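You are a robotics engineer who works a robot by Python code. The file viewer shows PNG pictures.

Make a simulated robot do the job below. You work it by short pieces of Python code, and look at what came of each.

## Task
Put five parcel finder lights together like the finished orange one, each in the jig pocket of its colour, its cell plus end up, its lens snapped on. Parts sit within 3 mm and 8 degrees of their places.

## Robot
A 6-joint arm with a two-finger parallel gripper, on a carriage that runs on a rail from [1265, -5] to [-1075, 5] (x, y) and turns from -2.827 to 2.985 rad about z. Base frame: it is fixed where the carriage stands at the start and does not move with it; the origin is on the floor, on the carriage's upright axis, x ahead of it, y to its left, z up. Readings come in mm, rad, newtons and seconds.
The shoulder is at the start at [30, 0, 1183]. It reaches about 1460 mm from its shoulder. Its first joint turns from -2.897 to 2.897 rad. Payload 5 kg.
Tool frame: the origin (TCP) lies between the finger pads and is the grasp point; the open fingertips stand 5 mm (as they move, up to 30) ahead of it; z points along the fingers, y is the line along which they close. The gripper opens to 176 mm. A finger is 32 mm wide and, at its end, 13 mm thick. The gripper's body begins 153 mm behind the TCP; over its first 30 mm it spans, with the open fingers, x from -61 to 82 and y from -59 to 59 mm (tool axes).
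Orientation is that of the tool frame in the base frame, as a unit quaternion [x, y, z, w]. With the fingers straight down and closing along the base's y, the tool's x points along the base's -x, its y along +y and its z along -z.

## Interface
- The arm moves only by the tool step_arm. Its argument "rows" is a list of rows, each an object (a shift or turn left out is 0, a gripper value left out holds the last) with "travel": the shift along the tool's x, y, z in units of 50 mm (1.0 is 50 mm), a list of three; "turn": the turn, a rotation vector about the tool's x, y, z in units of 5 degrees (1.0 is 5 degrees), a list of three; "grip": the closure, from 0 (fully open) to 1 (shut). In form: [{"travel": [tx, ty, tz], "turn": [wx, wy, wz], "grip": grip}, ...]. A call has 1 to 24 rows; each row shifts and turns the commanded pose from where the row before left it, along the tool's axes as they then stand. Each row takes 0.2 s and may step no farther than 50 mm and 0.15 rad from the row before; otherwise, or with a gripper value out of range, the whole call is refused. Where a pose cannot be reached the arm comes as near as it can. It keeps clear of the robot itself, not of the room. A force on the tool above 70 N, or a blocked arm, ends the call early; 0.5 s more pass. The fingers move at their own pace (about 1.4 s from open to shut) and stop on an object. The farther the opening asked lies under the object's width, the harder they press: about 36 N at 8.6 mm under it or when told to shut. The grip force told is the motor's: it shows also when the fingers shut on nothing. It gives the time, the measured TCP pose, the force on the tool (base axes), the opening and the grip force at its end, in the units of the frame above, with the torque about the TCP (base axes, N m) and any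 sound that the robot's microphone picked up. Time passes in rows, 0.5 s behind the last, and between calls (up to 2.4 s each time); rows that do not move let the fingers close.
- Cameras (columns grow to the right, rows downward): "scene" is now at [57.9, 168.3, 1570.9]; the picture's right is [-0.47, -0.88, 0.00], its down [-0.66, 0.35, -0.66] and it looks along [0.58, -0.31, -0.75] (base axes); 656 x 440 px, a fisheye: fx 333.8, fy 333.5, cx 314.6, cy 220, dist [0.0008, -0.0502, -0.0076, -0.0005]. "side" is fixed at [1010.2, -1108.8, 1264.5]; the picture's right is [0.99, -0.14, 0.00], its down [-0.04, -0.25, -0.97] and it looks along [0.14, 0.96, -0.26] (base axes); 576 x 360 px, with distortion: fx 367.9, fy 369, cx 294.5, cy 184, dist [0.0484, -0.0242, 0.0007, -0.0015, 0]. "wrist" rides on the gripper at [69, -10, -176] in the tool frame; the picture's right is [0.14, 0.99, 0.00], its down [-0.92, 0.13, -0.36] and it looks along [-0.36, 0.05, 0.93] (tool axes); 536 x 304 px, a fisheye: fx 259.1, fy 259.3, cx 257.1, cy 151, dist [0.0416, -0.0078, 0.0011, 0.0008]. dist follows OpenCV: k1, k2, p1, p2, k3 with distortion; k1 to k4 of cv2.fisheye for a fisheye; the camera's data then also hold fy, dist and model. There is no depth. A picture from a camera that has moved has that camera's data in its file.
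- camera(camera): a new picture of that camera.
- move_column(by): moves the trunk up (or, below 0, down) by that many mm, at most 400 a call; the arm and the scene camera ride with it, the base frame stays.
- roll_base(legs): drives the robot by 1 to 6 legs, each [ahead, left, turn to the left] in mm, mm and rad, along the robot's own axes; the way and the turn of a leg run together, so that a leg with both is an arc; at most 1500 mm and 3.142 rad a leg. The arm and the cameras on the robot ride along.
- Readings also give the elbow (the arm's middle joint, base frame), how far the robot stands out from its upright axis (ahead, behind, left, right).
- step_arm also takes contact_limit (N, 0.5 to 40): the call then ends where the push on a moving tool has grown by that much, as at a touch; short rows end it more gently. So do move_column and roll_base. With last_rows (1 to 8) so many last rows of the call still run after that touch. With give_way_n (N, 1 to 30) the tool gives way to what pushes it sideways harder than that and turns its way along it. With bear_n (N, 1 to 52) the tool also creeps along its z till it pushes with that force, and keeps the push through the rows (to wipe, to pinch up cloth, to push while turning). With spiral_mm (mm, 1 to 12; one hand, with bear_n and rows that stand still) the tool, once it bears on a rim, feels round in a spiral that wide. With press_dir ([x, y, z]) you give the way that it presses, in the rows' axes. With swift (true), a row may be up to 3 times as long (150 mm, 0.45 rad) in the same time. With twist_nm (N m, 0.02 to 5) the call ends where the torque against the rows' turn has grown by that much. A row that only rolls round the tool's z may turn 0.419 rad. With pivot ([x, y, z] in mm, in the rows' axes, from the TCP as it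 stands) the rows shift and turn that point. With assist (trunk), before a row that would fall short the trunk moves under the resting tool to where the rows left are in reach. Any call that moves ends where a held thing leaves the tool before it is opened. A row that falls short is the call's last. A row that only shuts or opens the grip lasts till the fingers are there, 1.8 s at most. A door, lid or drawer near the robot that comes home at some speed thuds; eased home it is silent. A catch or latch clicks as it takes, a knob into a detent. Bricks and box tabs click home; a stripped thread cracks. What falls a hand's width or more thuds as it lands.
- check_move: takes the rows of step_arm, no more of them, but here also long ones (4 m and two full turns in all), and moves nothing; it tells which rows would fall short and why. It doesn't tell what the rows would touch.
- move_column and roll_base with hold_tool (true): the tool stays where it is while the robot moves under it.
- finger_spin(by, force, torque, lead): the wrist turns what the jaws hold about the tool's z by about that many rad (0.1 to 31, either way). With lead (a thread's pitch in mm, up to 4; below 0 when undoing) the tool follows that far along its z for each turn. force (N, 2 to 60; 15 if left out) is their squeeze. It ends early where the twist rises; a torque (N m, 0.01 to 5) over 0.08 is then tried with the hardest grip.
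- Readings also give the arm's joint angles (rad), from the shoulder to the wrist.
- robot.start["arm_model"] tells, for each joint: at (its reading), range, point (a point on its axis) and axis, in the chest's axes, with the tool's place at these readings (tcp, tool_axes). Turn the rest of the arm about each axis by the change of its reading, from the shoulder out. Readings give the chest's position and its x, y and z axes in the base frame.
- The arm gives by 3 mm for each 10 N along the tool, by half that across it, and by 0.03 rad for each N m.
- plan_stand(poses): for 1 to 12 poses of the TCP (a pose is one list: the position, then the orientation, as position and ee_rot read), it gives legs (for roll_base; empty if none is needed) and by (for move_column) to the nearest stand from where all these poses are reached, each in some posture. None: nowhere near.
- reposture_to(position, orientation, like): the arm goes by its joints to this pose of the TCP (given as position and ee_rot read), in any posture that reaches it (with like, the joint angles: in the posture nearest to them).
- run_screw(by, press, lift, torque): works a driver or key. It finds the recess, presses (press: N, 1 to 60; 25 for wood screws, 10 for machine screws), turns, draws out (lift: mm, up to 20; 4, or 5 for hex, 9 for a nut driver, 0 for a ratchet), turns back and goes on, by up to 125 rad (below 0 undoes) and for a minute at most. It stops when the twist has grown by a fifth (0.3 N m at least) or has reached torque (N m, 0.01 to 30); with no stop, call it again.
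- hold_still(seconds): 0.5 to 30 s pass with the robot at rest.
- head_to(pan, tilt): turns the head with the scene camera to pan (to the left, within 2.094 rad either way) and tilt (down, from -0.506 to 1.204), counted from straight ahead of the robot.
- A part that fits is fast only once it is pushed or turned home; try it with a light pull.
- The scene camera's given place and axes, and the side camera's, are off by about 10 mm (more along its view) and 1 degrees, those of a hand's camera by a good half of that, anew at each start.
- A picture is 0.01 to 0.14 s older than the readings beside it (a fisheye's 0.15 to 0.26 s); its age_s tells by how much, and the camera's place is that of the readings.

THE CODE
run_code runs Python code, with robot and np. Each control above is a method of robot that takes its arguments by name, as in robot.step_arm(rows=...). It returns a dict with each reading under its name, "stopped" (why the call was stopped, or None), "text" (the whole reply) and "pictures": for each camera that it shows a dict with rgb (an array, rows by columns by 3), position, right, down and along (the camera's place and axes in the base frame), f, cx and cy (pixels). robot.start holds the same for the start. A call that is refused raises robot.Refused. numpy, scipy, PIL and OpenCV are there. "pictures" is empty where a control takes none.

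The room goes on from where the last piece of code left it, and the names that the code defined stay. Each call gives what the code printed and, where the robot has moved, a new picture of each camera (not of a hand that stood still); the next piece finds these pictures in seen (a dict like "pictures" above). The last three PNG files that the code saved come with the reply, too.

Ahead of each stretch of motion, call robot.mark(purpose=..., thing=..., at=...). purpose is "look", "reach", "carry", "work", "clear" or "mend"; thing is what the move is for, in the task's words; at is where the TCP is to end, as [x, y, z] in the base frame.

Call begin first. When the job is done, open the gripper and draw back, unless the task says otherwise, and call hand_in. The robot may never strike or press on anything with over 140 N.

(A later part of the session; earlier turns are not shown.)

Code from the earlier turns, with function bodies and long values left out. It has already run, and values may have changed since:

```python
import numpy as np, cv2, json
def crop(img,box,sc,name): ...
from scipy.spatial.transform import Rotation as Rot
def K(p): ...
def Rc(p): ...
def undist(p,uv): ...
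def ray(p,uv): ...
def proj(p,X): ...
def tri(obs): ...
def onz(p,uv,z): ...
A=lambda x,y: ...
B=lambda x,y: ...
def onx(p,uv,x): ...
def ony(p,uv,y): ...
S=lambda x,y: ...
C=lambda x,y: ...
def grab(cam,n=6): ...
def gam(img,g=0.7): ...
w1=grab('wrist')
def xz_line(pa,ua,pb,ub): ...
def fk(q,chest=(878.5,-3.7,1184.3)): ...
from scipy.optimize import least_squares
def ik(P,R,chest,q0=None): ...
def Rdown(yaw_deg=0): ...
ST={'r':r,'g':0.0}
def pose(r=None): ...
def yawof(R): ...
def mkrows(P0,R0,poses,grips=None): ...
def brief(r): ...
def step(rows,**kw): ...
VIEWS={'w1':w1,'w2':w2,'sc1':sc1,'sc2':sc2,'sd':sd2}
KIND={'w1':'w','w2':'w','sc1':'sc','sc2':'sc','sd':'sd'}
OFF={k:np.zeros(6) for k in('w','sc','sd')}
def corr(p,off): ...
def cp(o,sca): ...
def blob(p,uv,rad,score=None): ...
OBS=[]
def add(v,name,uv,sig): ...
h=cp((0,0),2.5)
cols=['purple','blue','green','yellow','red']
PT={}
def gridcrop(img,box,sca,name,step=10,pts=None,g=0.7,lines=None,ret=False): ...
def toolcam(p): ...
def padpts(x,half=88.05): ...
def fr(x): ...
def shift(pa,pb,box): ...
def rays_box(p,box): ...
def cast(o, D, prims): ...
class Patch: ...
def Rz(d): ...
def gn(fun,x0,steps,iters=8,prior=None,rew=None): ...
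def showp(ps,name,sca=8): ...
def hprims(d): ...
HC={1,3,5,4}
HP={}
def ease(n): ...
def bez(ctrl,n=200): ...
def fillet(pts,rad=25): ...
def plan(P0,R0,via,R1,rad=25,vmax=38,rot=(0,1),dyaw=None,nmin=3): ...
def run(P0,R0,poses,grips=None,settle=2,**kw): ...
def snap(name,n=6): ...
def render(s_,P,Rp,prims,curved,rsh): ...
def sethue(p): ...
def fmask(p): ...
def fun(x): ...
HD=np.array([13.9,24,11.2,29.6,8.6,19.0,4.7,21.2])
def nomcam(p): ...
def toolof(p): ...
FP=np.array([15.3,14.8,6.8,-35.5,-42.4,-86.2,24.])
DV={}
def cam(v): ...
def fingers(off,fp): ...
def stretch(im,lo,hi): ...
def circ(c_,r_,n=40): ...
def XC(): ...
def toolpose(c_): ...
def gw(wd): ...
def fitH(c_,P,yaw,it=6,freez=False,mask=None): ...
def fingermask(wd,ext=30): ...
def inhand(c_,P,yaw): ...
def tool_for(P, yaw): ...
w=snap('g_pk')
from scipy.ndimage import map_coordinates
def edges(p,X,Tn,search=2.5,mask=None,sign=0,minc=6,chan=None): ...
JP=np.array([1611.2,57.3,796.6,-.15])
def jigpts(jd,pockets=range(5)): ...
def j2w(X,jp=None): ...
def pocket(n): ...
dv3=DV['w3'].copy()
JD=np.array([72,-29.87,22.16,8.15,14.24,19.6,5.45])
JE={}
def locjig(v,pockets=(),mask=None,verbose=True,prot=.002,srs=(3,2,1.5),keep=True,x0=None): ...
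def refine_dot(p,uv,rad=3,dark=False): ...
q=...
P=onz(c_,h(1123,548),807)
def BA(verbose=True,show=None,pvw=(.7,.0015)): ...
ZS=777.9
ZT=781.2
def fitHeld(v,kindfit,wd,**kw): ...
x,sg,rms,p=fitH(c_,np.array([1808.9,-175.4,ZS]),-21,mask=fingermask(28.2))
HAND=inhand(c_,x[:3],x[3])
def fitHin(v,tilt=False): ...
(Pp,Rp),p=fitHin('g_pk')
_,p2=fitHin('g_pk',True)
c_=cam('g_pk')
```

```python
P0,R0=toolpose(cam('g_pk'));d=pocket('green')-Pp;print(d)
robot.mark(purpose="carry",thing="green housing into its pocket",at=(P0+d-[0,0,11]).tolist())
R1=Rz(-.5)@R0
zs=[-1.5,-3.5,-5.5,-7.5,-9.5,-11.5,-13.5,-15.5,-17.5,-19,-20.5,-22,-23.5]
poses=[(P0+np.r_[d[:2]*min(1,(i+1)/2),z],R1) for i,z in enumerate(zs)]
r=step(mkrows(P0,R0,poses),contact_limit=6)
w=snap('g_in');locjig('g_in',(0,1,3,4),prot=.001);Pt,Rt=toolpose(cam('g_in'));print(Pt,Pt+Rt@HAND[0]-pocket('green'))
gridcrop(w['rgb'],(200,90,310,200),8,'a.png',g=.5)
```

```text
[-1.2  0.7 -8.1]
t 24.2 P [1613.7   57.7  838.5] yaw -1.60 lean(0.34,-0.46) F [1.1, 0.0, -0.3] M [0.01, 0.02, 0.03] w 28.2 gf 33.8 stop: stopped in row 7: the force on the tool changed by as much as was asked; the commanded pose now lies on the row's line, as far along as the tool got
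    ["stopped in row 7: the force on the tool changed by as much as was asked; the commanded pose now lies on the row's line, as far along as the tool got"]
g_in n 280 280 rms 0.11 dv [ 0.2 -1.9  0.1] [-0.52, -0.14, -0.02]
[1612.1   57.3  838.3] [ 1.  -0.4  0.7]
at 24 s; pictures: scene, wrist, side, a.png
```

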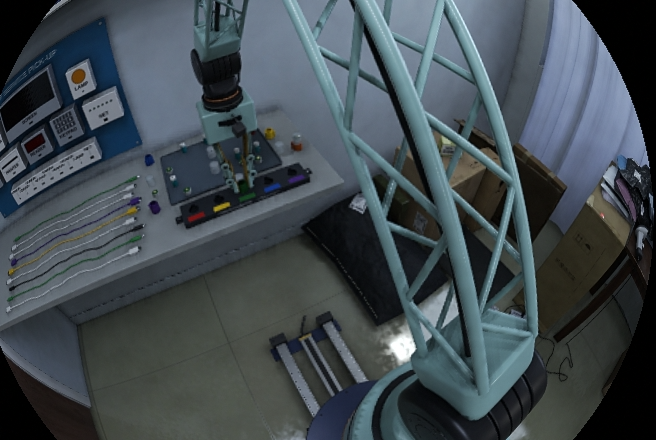

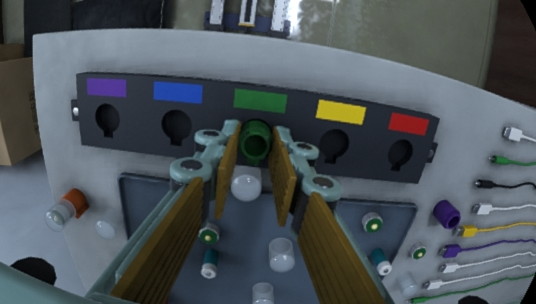

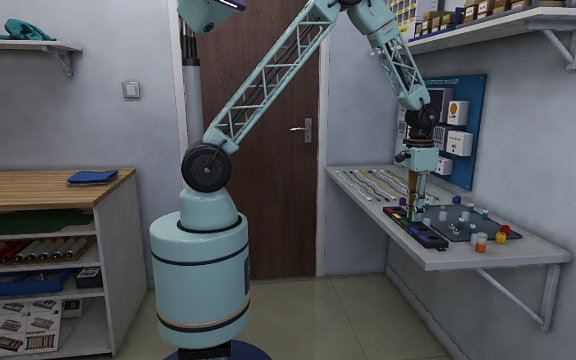

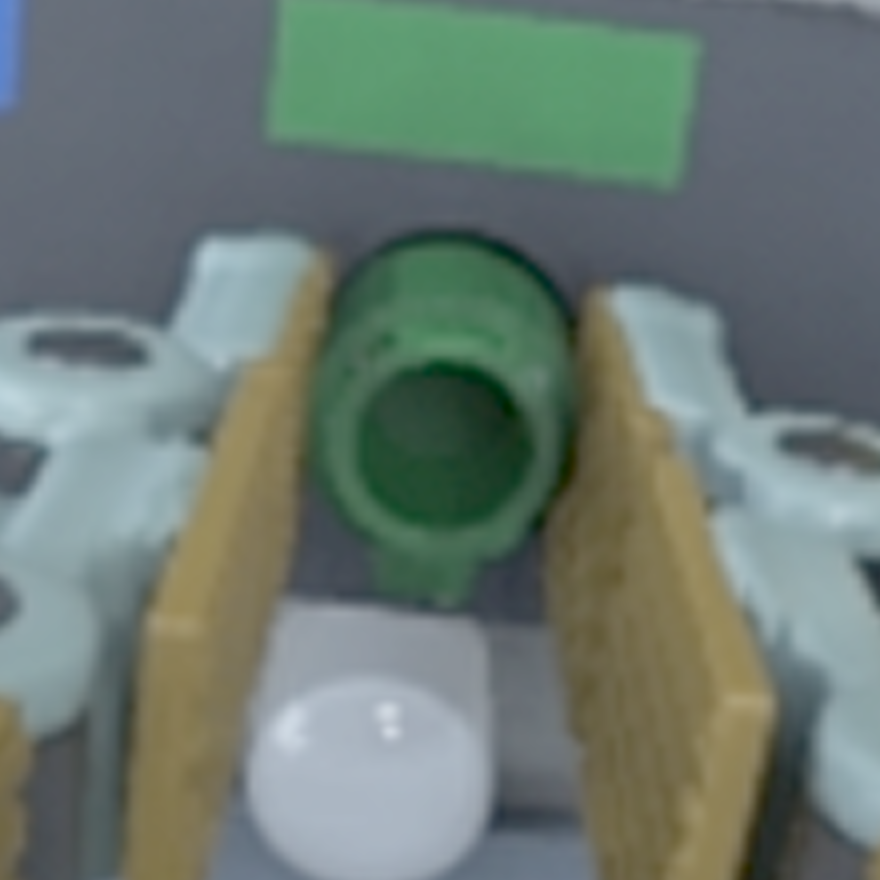

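```python
_jp=jigpts
def jigpts(jd,pockets=range(5)):
    X,Tn,kd=_jp(jd,pockets);X[kd==0,2]=0.3;return X,Tn,kd
for v in('g_pk','g_in'):
    locjig(v,(0,1,3,4),prot=.001);print(toolpose(cam(v))[0])
(Pp,Rp),p2=fitHin('g_in',True);showp([p2],'a.png')
print('part',Pp-pocket('green'),np.degrees(np.arctan2(Rp[1,0],Rp[0,0])),np.degrees(Rp[:2,2]))
c_=cam('g_in');gridcrop(w['rgb'],(215,100,295,180),12,'b.png',g=.5,lines=[proj(c_,circ(pocket('green'),JD[4])),(proj(c_,Pp+circ([0,0,0],HD[0])@Rp.T),(255,255,0)),(proj(c_,Pp+circ([0,0,29.6],8.6)@Rp.T),(255,255,0))])
sd5=grab('side',6);gridcrop(sd5['rgb'],(385,185,455,245),12,'c.png')
```

```text
g_pk n 283 283 rms 0.11 dv [0.2 0.8 0. ] [-0.01, 0.01, 0.01]
[1613.1   57.1  845.9]
g_in n 280 280 rms 0.11 dv [-0.1  0.1  0.2] [-0.02, -0.08, -0.01]
[1612.4   57.3  838.3]
in-hand change [1.22, -0.01, -0.48, -4.48] rms 6.7
part [ 2.2 -0.4  0.7] -1.2409001922625849 [-4.8  0.6]
at 24 s; pictures: a.png, b.png, c.png
```

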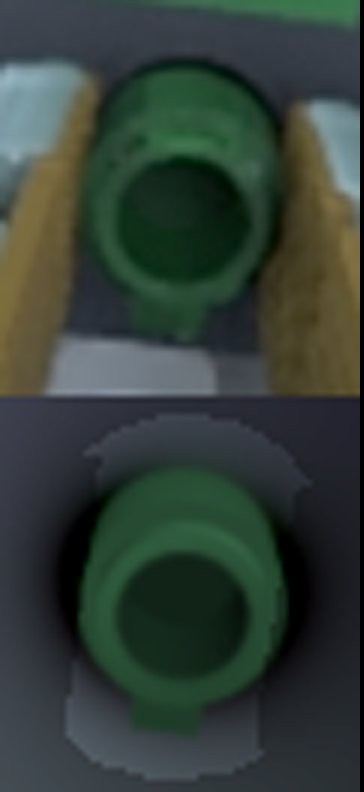

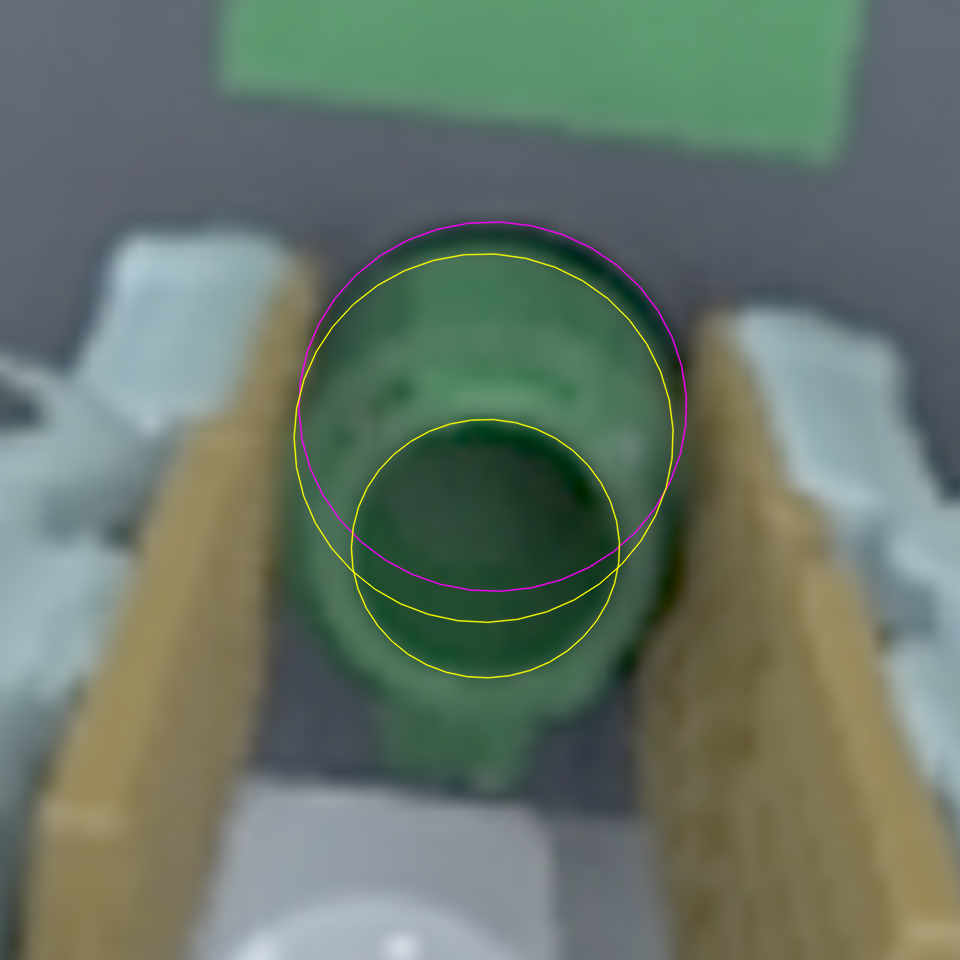

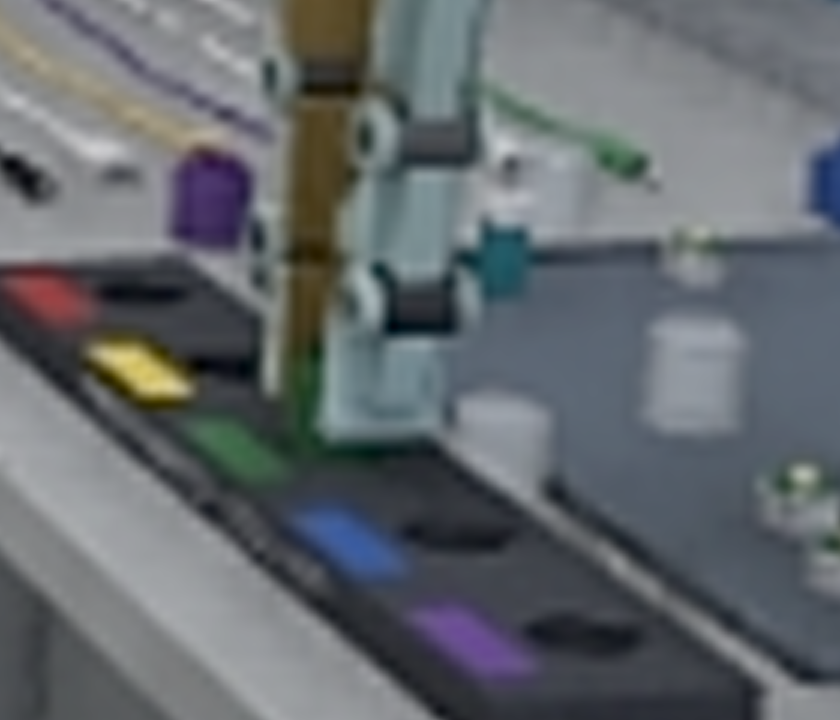

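```python
P0,R0=toolpose(cam('g_in'))
robot.mark(purpose="carry",thing="green housing into its pocket",at=(P0+[-1,.4,-11]).tolist())
ds=[(-1.2,.3,0),(-2.2,.5,-.3),(-2.3,.5,-1),(-2.3,.5,-2),(-2.3,.5,-3),(-2.2,.5,-4),(-2,.5,-5.5),(-1.8,.5,-7),(-1.5,.5,-8.5),(-1.2,.5,-10),(-1,.5,-11.2),(-1,.5,-12.4),(-1,.5,-13.6),(-1,.5,-14.8)]
r=step(mkrows(P0,R0,[(P0+d,R0) for d in ds]),contact_limit=6)
w=snap('g_in2');locjig('g_in2',(0,1,3,4),prot=.001);Pt,Rt=toolpose(cam('g_in2'));print(Pt,Pt+Rt@HAND[0]-pocket('green'))
(Pp,Rp),p2=fitHin('g_in2',True);print('part',Pp-pocket('green'),np.degrees(np.arctan2(Rp[1,0],Rp[0,0])),np.degrees(Rp[:2,2]))
gridcrop(w['rgb'],(200,90,310,200),8,'a.png',g=.5)
```

```text
t 26.1 P [1610.7   58.   835. ] yaw -1.72 lean(-0.00,-0.23) F [1.9, 0.7, 0.0] M [-0.01, -0.05, 0.01] w 28.2 gf 34.6 stop: stopped in row 7: the force on the tool changed by as much as was asked; the commanded pose now lies on the row's line, as far along as the tool got
    ["stopped in row 7: the force on the tool changed by as much as was asked; the commanded pose now lies on the row's line, as far along as the tool got"]
g_in2 n 278 278 rms 0.11 dv [-1.2 -0.7 -1.1] [0.0, -0.02, -0.09]
[1610.6   58.1  834.5] [-1.1  0.6 -3.1]
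in-hand change [0.32, 0.01, 0.41, -3.0] rms 3.7
part [-0.7  0.6 -3.1] -0.32264189812086685 [-3.   0.4]
at 26 s; pictures: scene, wrist, side, a.png
```

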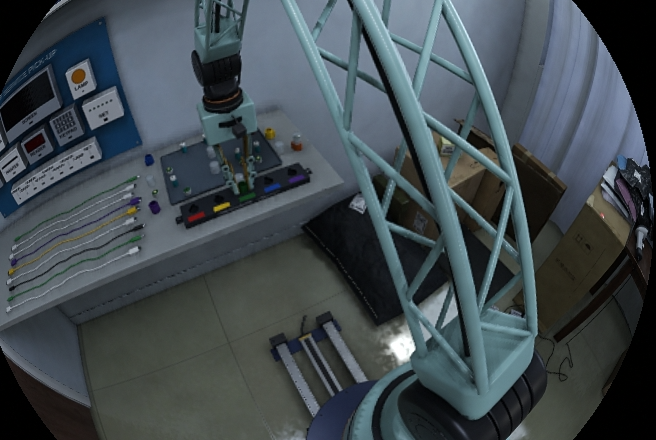

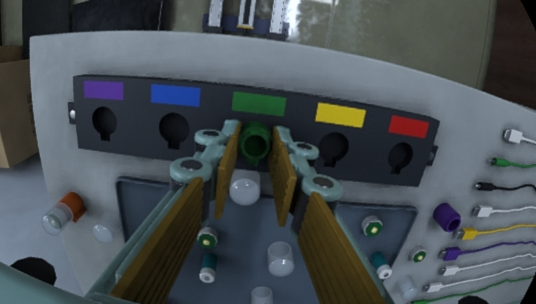

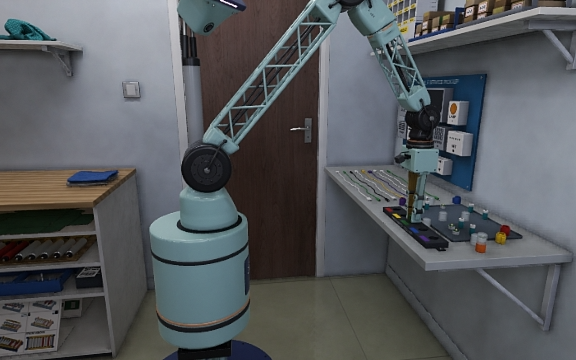

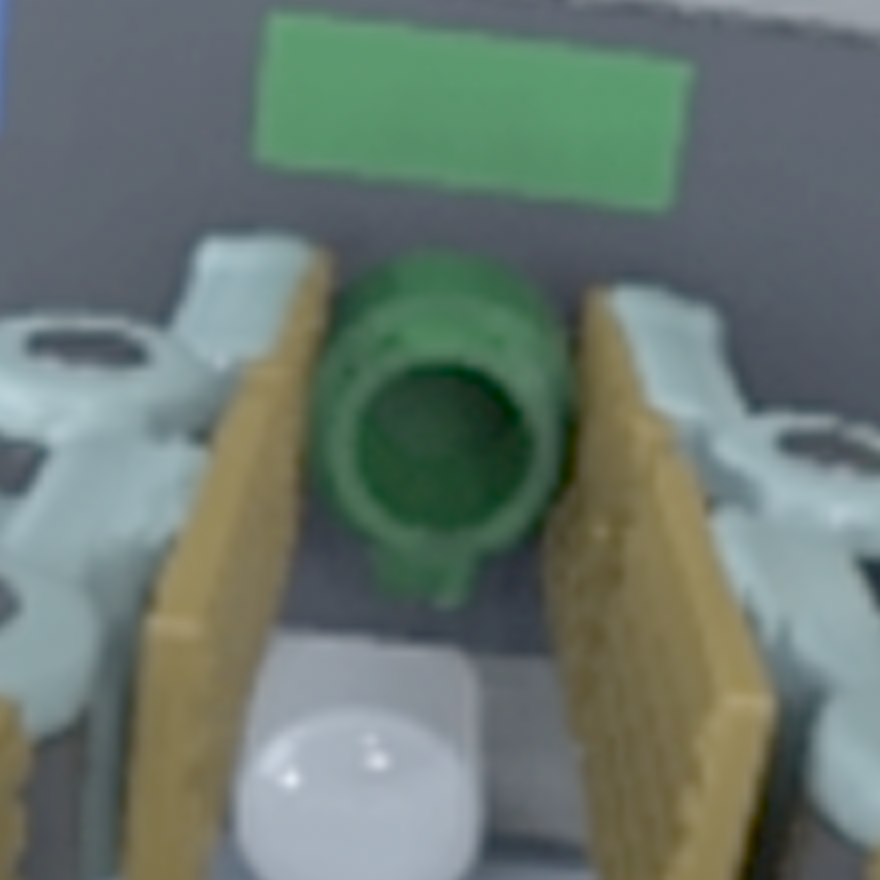

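```python
P0,R0=toolpose(cam('g_in2'))
ds=[(.6,-.2,-1),(.9,-.3,-2.5),(1,-.3,-4),(1.1,-.3,-5.5),(1.1,-.3,-7),(1.1,-.3,-8),(1.1,-.3,-9),(1.1,-.3,-10),(1.1,-.3,-11),(1.1,-.3,-12),(1.1,-.3,-13)]
r=step(mkrows(P0,R0,[(P0+d,R0) for d in ds]),contact_limit=12)
w=snap('g_in3');locjig('g_in3',(0,1,3,4),prot=.001);Pt,Rt=toolpose(cam('g_in3'));print(Pt,Pt+Rt@HAND[0]-pocket('green'))
(Pp,Rp),p2=fitHin('g_in3',True);print('part',Pp-pocket('green'),np.degrees(np.arctan2(Rp[1,0],Rp[0,0])),np.degrees(Rp[:2,2]))
gridcrop(w['rgb'],(200,90,310,200),8,'a.png',g=.5)
sd5=grab('side',6);gridcrop(sd5['rgb'],(385,185,455,245),12,'c.png')
```

```text
t 28.6 P [1612.5   59.   828.6] yaw -1.72 lean(0.11,-0.12) F [-0.7, 0.0, 0.4] M [0.01, 0.11, -0.01] w 28.2 gf 34.4 stop: stopped in row 10: the force on the tool changed by as much as was asked; the commanded pose now lies on the row's line, as far along as the tool got
    ["stopped in row 10: the force on the tool changed by as much as was asked; the commanded pose now lies on the row's line, as far along as the tool got"]
g_in3 n 278 278 rms 0.12 dv [-0.9  0.4 -0.7] [-0.03, -0.02, 0.02]
[1611.2   57.4  828.6] [-0.5  0.  -9. ]
in-hand change [1.12, -0.09, -0.37, -2.0] rms 3.6
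part [ 0.6 -0.  -9. ] -1.0778431306805842 [-2.   0.3]
at 29 s; pictures: scene, wrist, side, a.png, c.png
```

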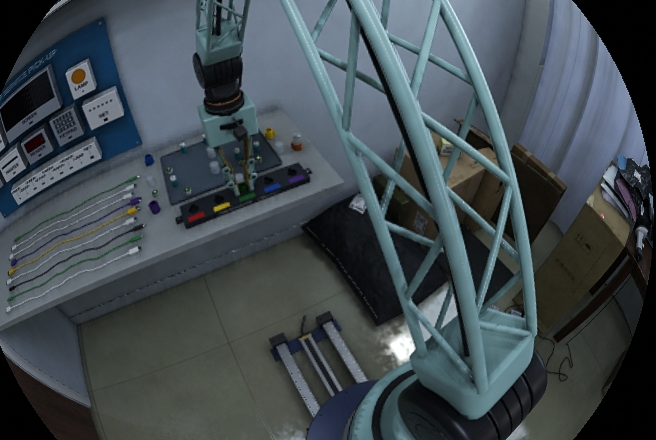

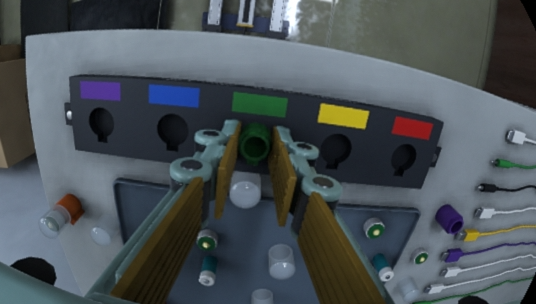

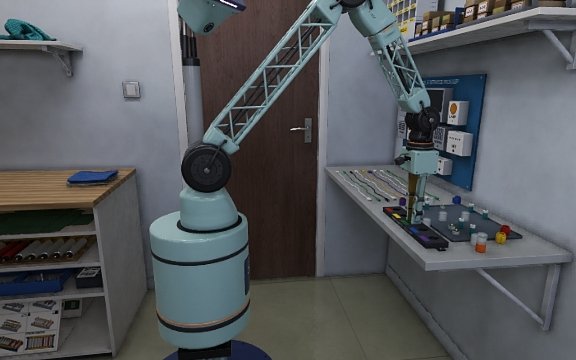

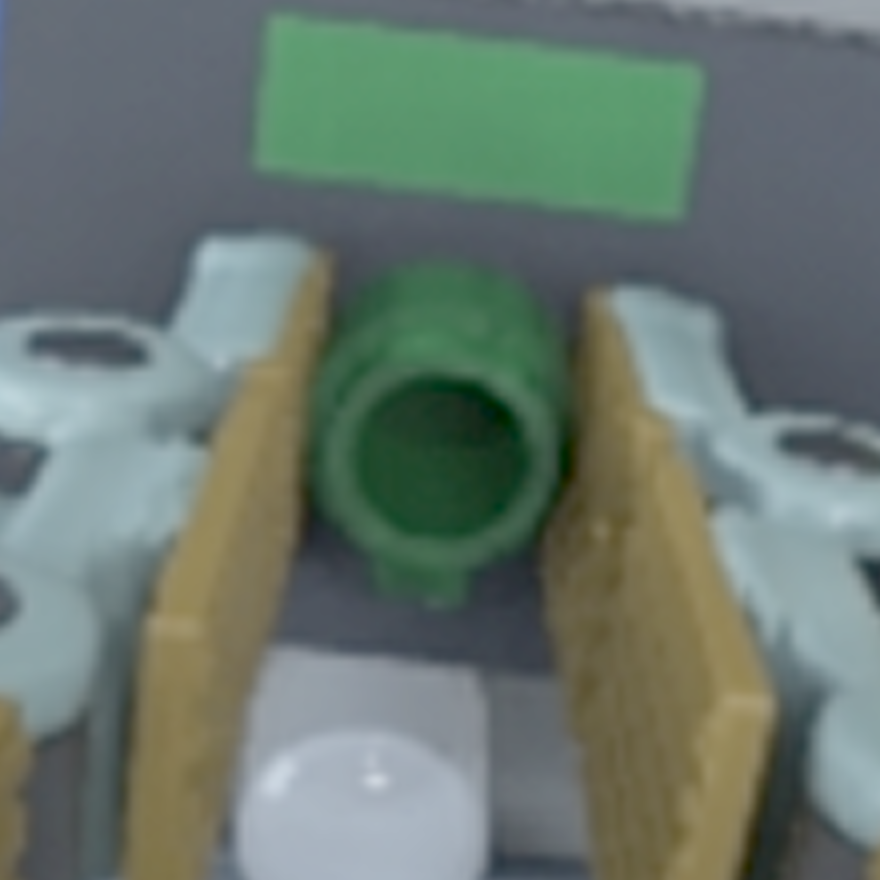

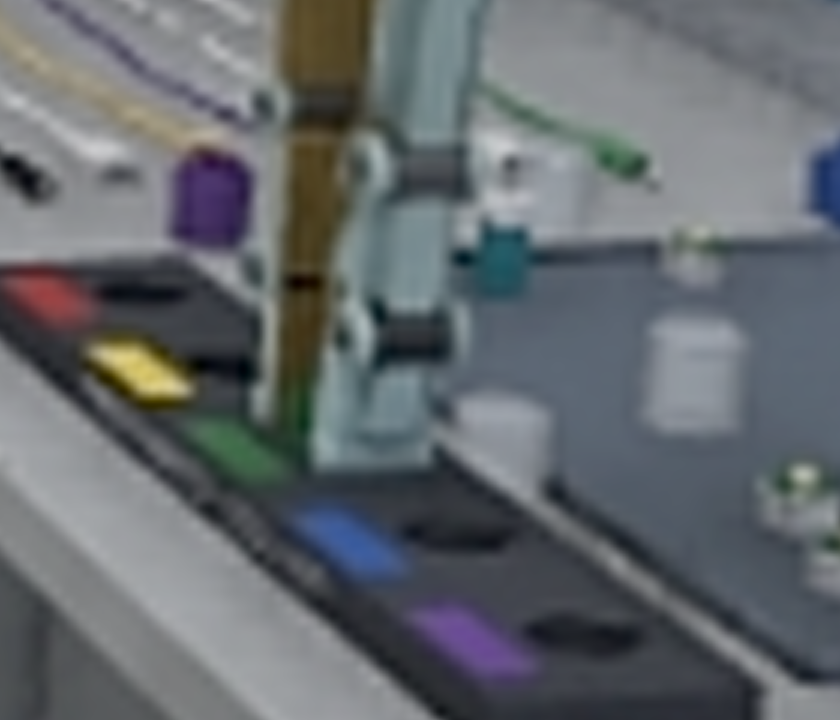

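```python
PARTS={}
def setp(n,xy,z0,hh,r_): PARTS[n]=dict(xy=np.array(xy[:2],float),z0=z0,top=z0+hh,r=r_)
for n in('yellow','red','purple','blue'): setp('h_'+n,PT['h_'+n],ZT if n=='red' else ZS,30,19)
for i in range(1,6):
    setp('cell%d'%i,PT['cell%d'%i],ZT,35,9);setp('led%d'%i,PT['led%d'%i],ZS if i==5 else ZT,14,11);setp('lens%d'%i,PT['lens%d'%i],ZT if i in(3,4) else ZS,32,15)
setp('orange',PT['orange'],ZS,57,19)
ZP=JP[2]-10
setp('j_green',pocket('green'),ZP,30,15)
def handpts(wd,held=None):
    pts=[]
    for sy in(-1,1):
        for x in(-16,-8,0,8,16):
            for y in(wd/2,wd/2+6.5,wd/2+13): pts.append((x,sy*y,30))
        for x in(-21,0,21):
            for y in(wd/2+5,wd/2+18,wd/2+31): pts.append((x,sy*y,-2))
    if held is not None:
        c_,r_,Rh=held
        for t in np.arange(0,6.28,.5): pts.append(c_+Rh@[r_*np.cos(t),r_*np.sin(t),0])
    return np.array(pts)
def clearance(P0,R0,poses,wd,held=None,skip=()):
    hp=handpts(wd,held);allp=[(P0,R0)]+list(poses);best={}
    for (Pa,Ra),(Pb,Rb) in zip(allp[:-1],allp[1:]):
        for a in(0,.25,.5,.75,1):
            X=(Pa+hp@Ra.T)*(1-a)+(Pb+hp@Rb.T)*a
            for n,o in PARTS.items():
                if n in skip: continue
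                dr=np.maximum(np.linalg.norm(X[:,:2]-o['xy'],axis=1)-o['r'],0);dz=np.maximum(X[:,2]-o['top'],0)
                best[n]=min(best.get(n,1e9),np.hypot(dr,dz).min())
            box=np.array([[x,y,z] for x in(-61,82) for y in(-59,59) for z in(-153,-235)]);Xb=(Pa+box@Ra.T)*(1-a)+(Pb+box@Rb.T)*a
            best['wall']=min(best.get('wall',1e9),1985-Xb[:,0].max())
    o=sorted(best.items(),key=lambda t:t[1])[:4];print('  clearance',[(n,round(d,1)) for n,d in o]);return o[0][1]
def here(v): return toolpose(cam(v))
def letgo(thing,wd):
    P,_=pose();robot.mark(purpose="clear",thing=thing,at=P.round(0).tolist());return step([{'grip':gw(wd)}])
def reach(v,thing,T,R1,wd0,wd1,ztr,hover,dyaw=None,skip=(),go=True,rot=(.12,.85),minclr=5,start=None,via=None):
    P0,R0=here(v) if start is None else start;Th=np.array(T)+[0,0,hover]
    via=[[P0[0],P0[1],ztr],[Th[0],Th[1],ztr],Th] if via is None else via
    ps_=plan(P0,R0,via,R1,rad=[min(45,(ztr-P0[2])*.65)]+[30]*(len(via)-3)+[min(45,max((ztr-Th[2])*.8,1))],vmax=40,rot=rot,dyaw=dyaw);n=len(ps_)
    cl=clearance(P0,R0,ps_,max(wd0,wd1),skip=skip);print('  rows',n)
    if not go: return ps_
    assert cl>minclr
    robot.mark(purpose="reach",thing=thing,at=np.round(T,0).tolist())
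    gs=[gw(wd0) if (i<3 or abs(wd1-wd0)<3) else gw(wd1) for i in range(n)]
    return run(P0,R0,ps_,gs,settle=3)
letgo("green housing",42)
w=snap('g_rel');locjig('g_rel',(0,1,3,4),prot=.001);c_=cam('g_rel')
x,sg,rms,p=fitH(c_,np.r_[pocket('green')[:2],ZP],0,mask=fingermask(42));print(x-np.r_[pocket('green'),0],rms);showp([p],'b.png')
T=np.r_[PT['h_yellow'][:2],ZS+12+29.7]
reach('g_rel',"yellow housing",T,Rdown(-102.3),42,42,885,38)
w=snap('y_hover');print(here('y_hover')[0]);gridcrop(w['rgb'],(0,0,536,304),2.5,'a.png')
```

```text
t 29.1 P [1612.4   58.9  829. ] yaw -1.72 lean(-0.00,-0.11) F [0.4, -0.1, 1.4] M [0.01, 0.01, 0.0] w 42.9 gf 0.1 stop: None
    ['mean force: [-0.02, -0.47, 0.95]']
g_rel n 272 272 rms 0.12 dv [-0.8  0.5 -0.8] [-0.02, -0.03, -0.0]
[  0.    0.3 -10.   -0.8] 4.19946921333384
  clearance [('j_green', np.float64(5.7)), ('h_yellow', np.float64(19.8)), ('lens2', np.float64(23.3)), ('h_red', np.float64(28.5))]
  rows 19
t 33.6 P [1829.3 -104.9  857.7] yaw -102.18 lean(-0.02,-0.16) F [-0.4, -0.9, 0.4] M [-0.02, 0.02, 0.0] w 42.9 gf 0.0 stop: None
    ['mean force: [0.21, 0.07, -0.8]']
  err vs aim [0.  0.1 0.1] [-0.16, 0.02, 0.12]
[1829.5 -104.5  859.6]
at 34 s; pictures: scene, wrist, side, b.png, a.png
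```

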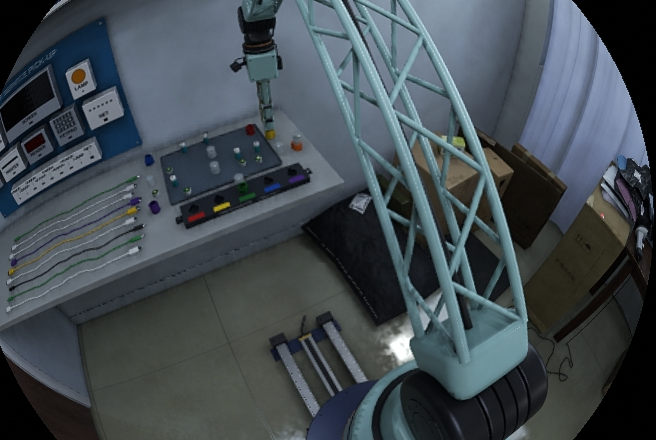

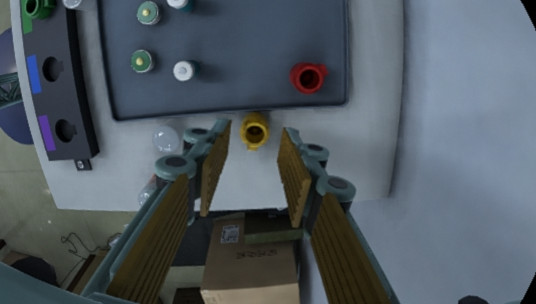

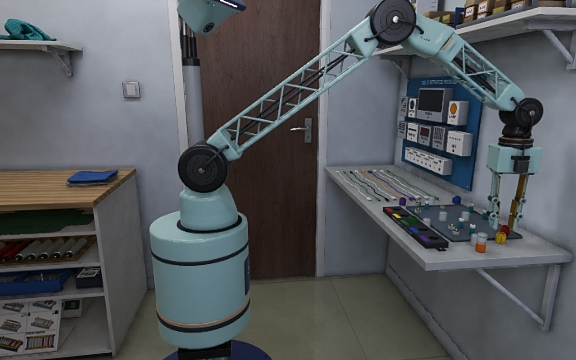

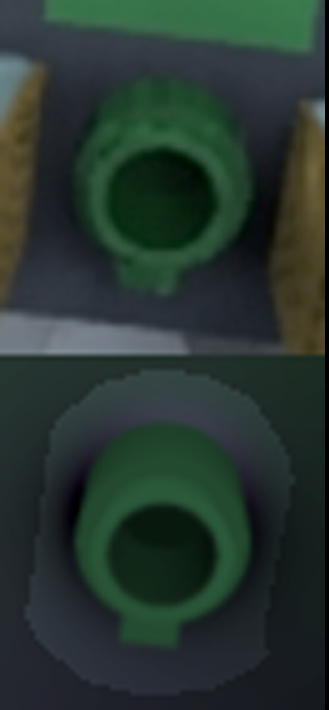

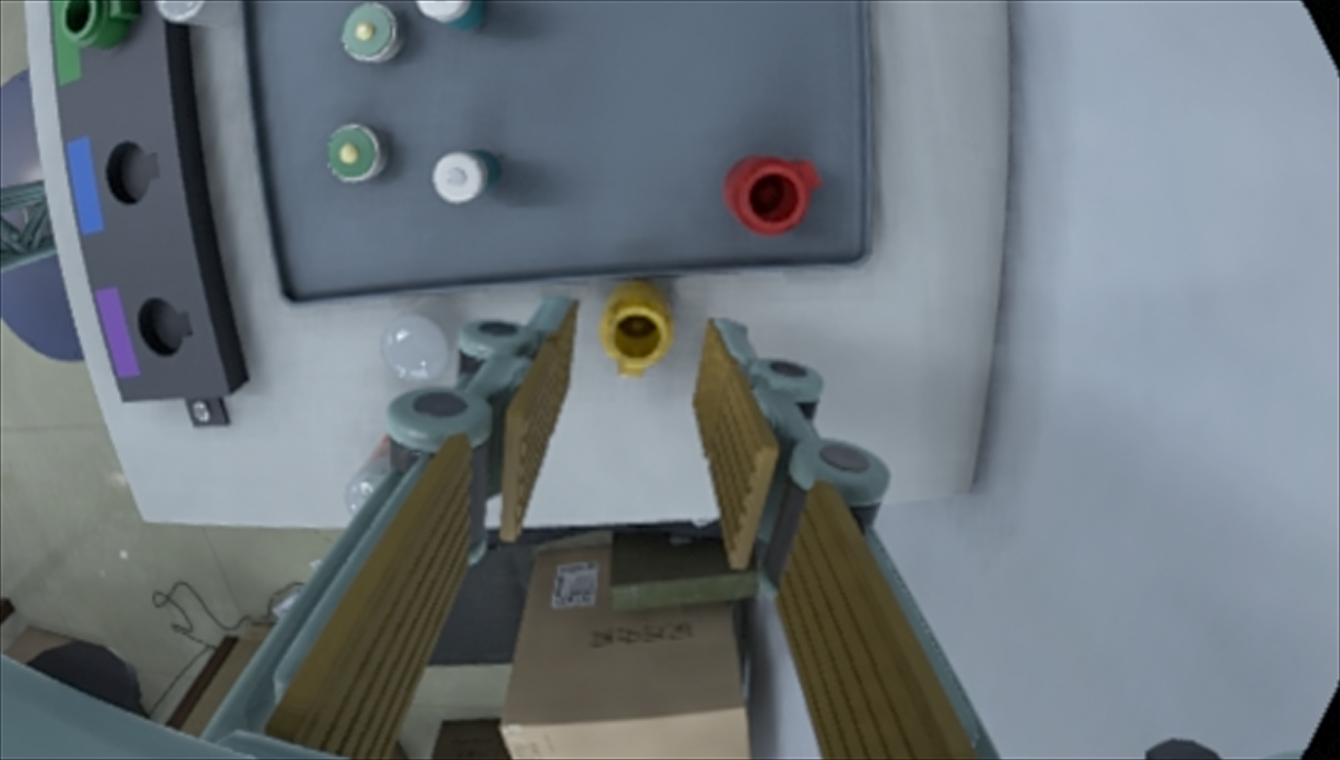

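```python
c_=cam('y_hover');fm=fingermask(42.9)
for n,y,z in[('yellow',-102,ZS),('red',25,ZT)]:
    x,sg,rms,p=fitH(c_,np.r_[PT['h_'+n][:2],z],y,mask=fm);print(n,x,rms);add('y_hover','h_'+n,proj(c_,x[:3]+[0,0,29.6])[0],.2);HP[n]=x
for n,q in dict(led1=(348,152),led2=(364,31)).items(): add('y_hover',n,refine_dot(w,h(*q)),.4)
add('y_hover','cell1',h(456,177),.5);add('y_hover','lens1',h(413,348),.9);add('y_hover','screw',h(202,411),.7)
locjig('y_hover',(0,1),prot=.001)
for v in('g_in','g_in2','g_in3','g_rel'): JE.pop(v,None)
locjig('w3',range(5),x0=DV['w3'],prot=.001);locjig('w1',range(1,5),x0=DV['w1'])
BA(show=('h_','cell','led'))
```

```text
yellow [1828.9 -106.2  777.9 -103. ] 7.769269210981113
red [1879.6  -57.7  781.2   23.8] 4.0414057671169
y_hover n 154 122 rms 0.12 dv [ 0.6 -1.3 -0.7] [-0.02, 0.01, 0.05]
w3 n 330 330 rms 0.11 dv [-1.1  0.3 -0.6] [-0.02, -0.01, 0.0]
w1 n 276 276 rms 0.15 dv [-0.1 -1.7 -0.6] [0.01, 0.11, -0.0]
w [ 1.5 -1.   0.1] [-0.11, 0.19, -0.48] +- [0.3 0.4 0.8] [0.09, 0.07, 0.07]
sc [-8.4 -1.5 18.8] [-1.36, -1.6, 0.05] +- [3.3 3.2 2.9] [0.18, 0.19, 0.13]
sd [ 3.2 -0.  -3.4] [0.09, 0.07, 0.28] +- [3.8 3.9 4.2] [0.16, 0.16, 0.19]
fingers [ 15.2  15.    5.  -36.5 -43.3 -86.6  25. ] 0.94 jig [1610.48, 57.05, 796.06, -0.13] pitch 71.84 +- 0.16
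g_down rms 0.04 [-0.1 -0.1  0.4] [0.0, -0.0, -0.03] []
g_down2 rms 0.31 [ 0.3 -0.1  0.5] [-0.02, -0.01, 0.02] []
g_hover rms 0.23 [-1.3  0.6 -0.9] [0.06, -0.02, -0.03] []
g_pk rms 0.43 [ 0.7  0.1 -0. ] [-0.02, 0.03, -0.01] []
sc1 rms 0.30 [-0.4 -0.2 -0.1] [-0.02, 0.03, 0.0] [('lens1', [0.9, -1.0])]
sc2 rms 0.37 [0.5 0.2 0.1] [0.02, -0.03, -0.0] [('jigA', [0.4, 1.4])]
sd rms 0.25 [ 0. -0.  0.] [0.0, 0.0, 0.0] []
w1 rms 0.31 [-2.4 -0.4  0.1] [-0.09, 0.09, -0.04] []
w3 rms 0.43 [-0.2 -1.2  0.4] [-0.08, -0.01, -0.01] [('lens4', [0.6, 1.4])]
y_hover rms 0.29 [ 0.4  0.8 -0.6] [0.01, -0.04, 0.04] []
cell1 [1772.   -41.5  815.1] [0.5 0.5 1.2]
cell2 [1771.9   22.7  814.8] [0.6 0.7 1.2]
cell3 [1910.1   91.6  815.2] [1.2 1.3 1.7]
cell4 [1905.6  171.5  813.7] [1.2 1.5 1.7]
cell5 [1752.8  231.   814.2] [1.3 1.4 1.7]
h_blue [1925.5  295.1  807.9] [3.3 2.1 2.7]
h_green [1883.6 -131.5  807. ] [0.7 0.5 1.5]
h_green2 [1809.2 -176.9  806.9] [0.5 0.5 1.4]
h_purple [1683.6  305.8  808.2] [1.1 1.6 1.6]
h_red [1879.7  -56.6  811. ] [0.6 0.4 1.2]
h_yellow [1829.2 -105.1  807.6] [0.5 0.4 1.2]
led1 [1723.2  -27.6  794.5] [0.5 0.5 1.3]
led2 [1734.9   18.1  794.6] [0.5 0.5 1.2]
led3 [1702.   202.9  793.2] [1.1 1.2 1.7]
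led4 [1827.9  239.4  793.5] [1.1 1.6 1.7]
led5 [1750.9  297.6  789.9] [1.3 1.7 1.7]
at 34 s; pictures: none, as the robot has not moved
```

```python
ZS=777.8;ZT=781.3;ZP=JP[2]-10
def descend(v,T,R1,wd=None,vmax=15):
    P0,R0=here(v);T=np.array(T,float);dz=P0[2]-T[2]
    ps_=plan(P0,R0,[T+[0,0,dz*.55],T],R1,rad=dz*.4,vmax=vmax,rot=(0,.5));n=len(ps_)
    return run(P0,R0,ps_,None if wd is None else [gw(wd)]*n,settle=1)
def zoom(v,name='a.png',box=(200,90,310,200),sca=7,**kw): gridcrop(VIEWS[v]['rgb'],box,sca,name,**kw)
c_=cam('y_hover');x,sg,rms,p=fitH(c_,np.r_[PT['h_yellow'][:2],ZS],-102.5,mask=fm);print(x,here('y_hover')[0])
descend('y_hover',np.r_[x[:2],ZS+12+29.7],Rdown(x[3]))
w=snap('y_down');c_=cam('y_down');x,sg,rms,p=fitH(c_,x[:3],x[3],mask=fm);print(x,rms,inhand(c_,x[:3],x[3])[0]);zoom('y_down')
```

```text
[1829.1 -105.1  777.8 -103.1] [1829.8 -103.7  859.1]
t 34.9 P [1828.7 -105.9  818.7] yaw -102.91 lean(-0.09,-0.07) F [1.4, -0.4, 3.4] M [0.06, 0.04, 0.03] w 42.9 gf 0.1 stop: None
  err vs aim [-0.4 -0.8 -0.8] [-0.07, 0.09, 0.17]
[1828.3 -104.8  777.8 -101.6] 6.838826906597361 [ 1.   0.6 41.3]
at 35 s; pictures: scene, wrist, side, a.png
```

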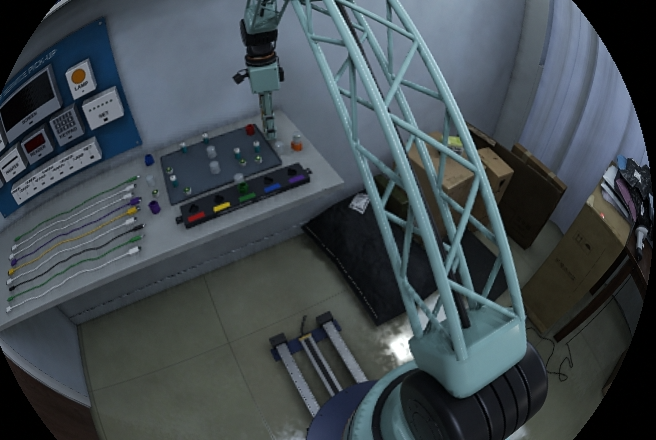

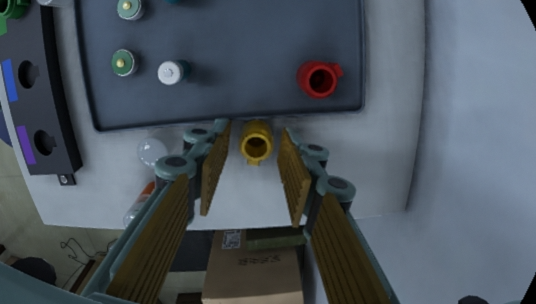

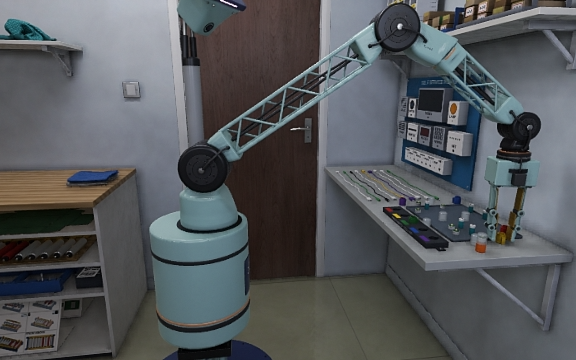

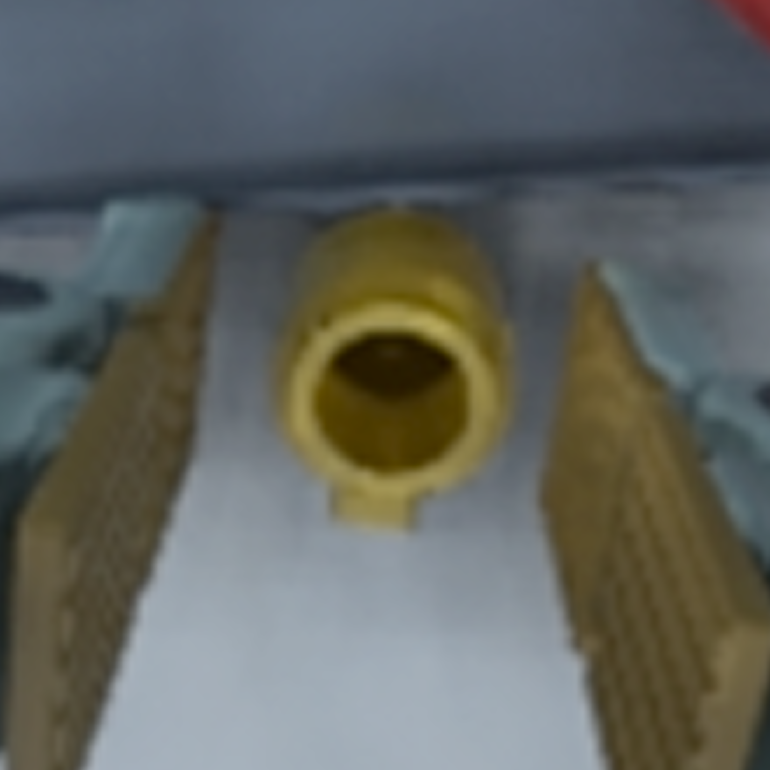

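```python
r=robot.hold_still(seconds=.5);ST['r']=r;brief(r)
mf=np.array(r['mean force']);print(mf)
def close(wd,v,rows0=()):
    r=step(list(rows0)+[{'grip':gw(wd)}]+[{'travel':[0,0,0]}]);return snap(v)
if np.linalg.norm(mf)<1.5:
    w=close(19,'y_grip');c_=cam('y_grip');locjig('y_grip',(0,1),prot=.001);c_=cam('y_grip')
    x,sg,rms,p=fitH(c_,x[:3],x[3],mask=fingermask(28.2));HAND=inhand(c_,x[:3],x[3]);print(x,rms,HAND[0],yawof(toolpose(c_)[1])-x[3]);showp([p],'a.png')
```

```text
t 35.4 P [1828.7 -105.9  818.7] yaw -102.91 lean(0.00,0.00) F [0.8, -1.0, 2.6] M [0.06, -0.01, 0.02] w 42.9 gf 0.1 stop: None
    ['mean force: [0.71, -0.82, 2.94]']
[ 0.7 -0.8  2.9]
at 35 s; pictures: scene, wrist, side
```

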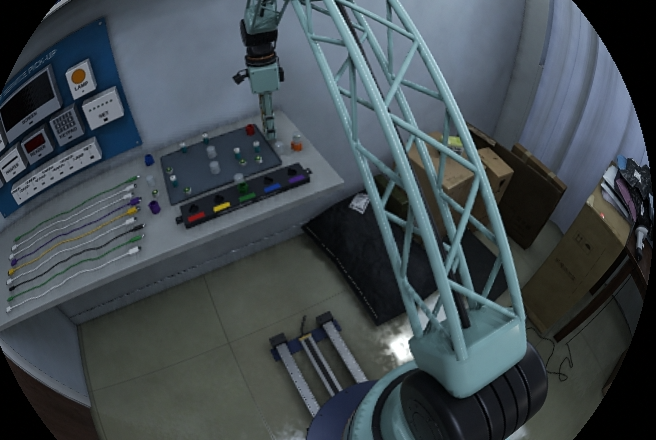

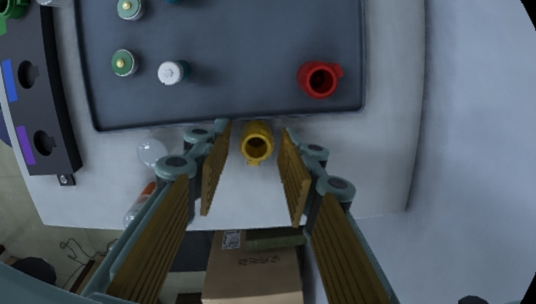

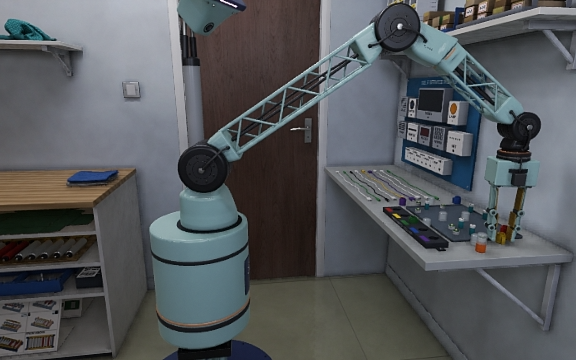

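```python
P0,R0=here('y_down')
rows0=mkrows(P0,R0,[(P0+[0,0,1.3],R0),(P0+[0,0,2.2],R0)])
w=close(19,'y_grip',rows0);locjig('y_grip',(0,1),prot=.001);c_=cam('y_grip')
x,sg,rms,p=fitH(c_,x[:3],x[3],mask=fingermask(28.2));HAND=inhand(c_,x[:3],x[3]);print(x,rms,HAND[0],yawof(toolpose(c_)[1])-x[3]);showp([p],'a.png')
# tray rim height from two views
o=[]
for v,box in(('y_hover',(100,85,360,130)),('g_down',(270,0,380,190))):
    c_=cam(v);o.append(gridcrop(VIEWS[v]['rgb'],box,5,v+'.png',g=.6,lines=[(proj(c_,[[x_,yy,zz] for x_ in np.linspace(1690,1915,20)]),col) for yy,zz,col in((-86,782,(255,0,0)),(-86,789,(255,255,0)))]))
```

```text
t 36.7 P [1829.2 -106.3  819.2] yaw -103.49 lean(-0.09,-0.07) F [-0.2, -0.3, -0.5] M [0.02, 0.08, -0.01] w 27.8 gf 32.0 stop: None
    ['mean force: [0.47, -0.01, 0.13]']
y_grip n 136 118 rms 0.12 dv [ 1.9 -0.2 -0.6] [-0.0, 0.02, 0.0]
[1829.5 -105.3  777.8 -102. ] 6.794314837201596 [ 0.6 -0.1 42.1] -1.498416066442644
at 37 s; pictures: scene, wrist, side, a.png, y_hover.png, g_down.png
```

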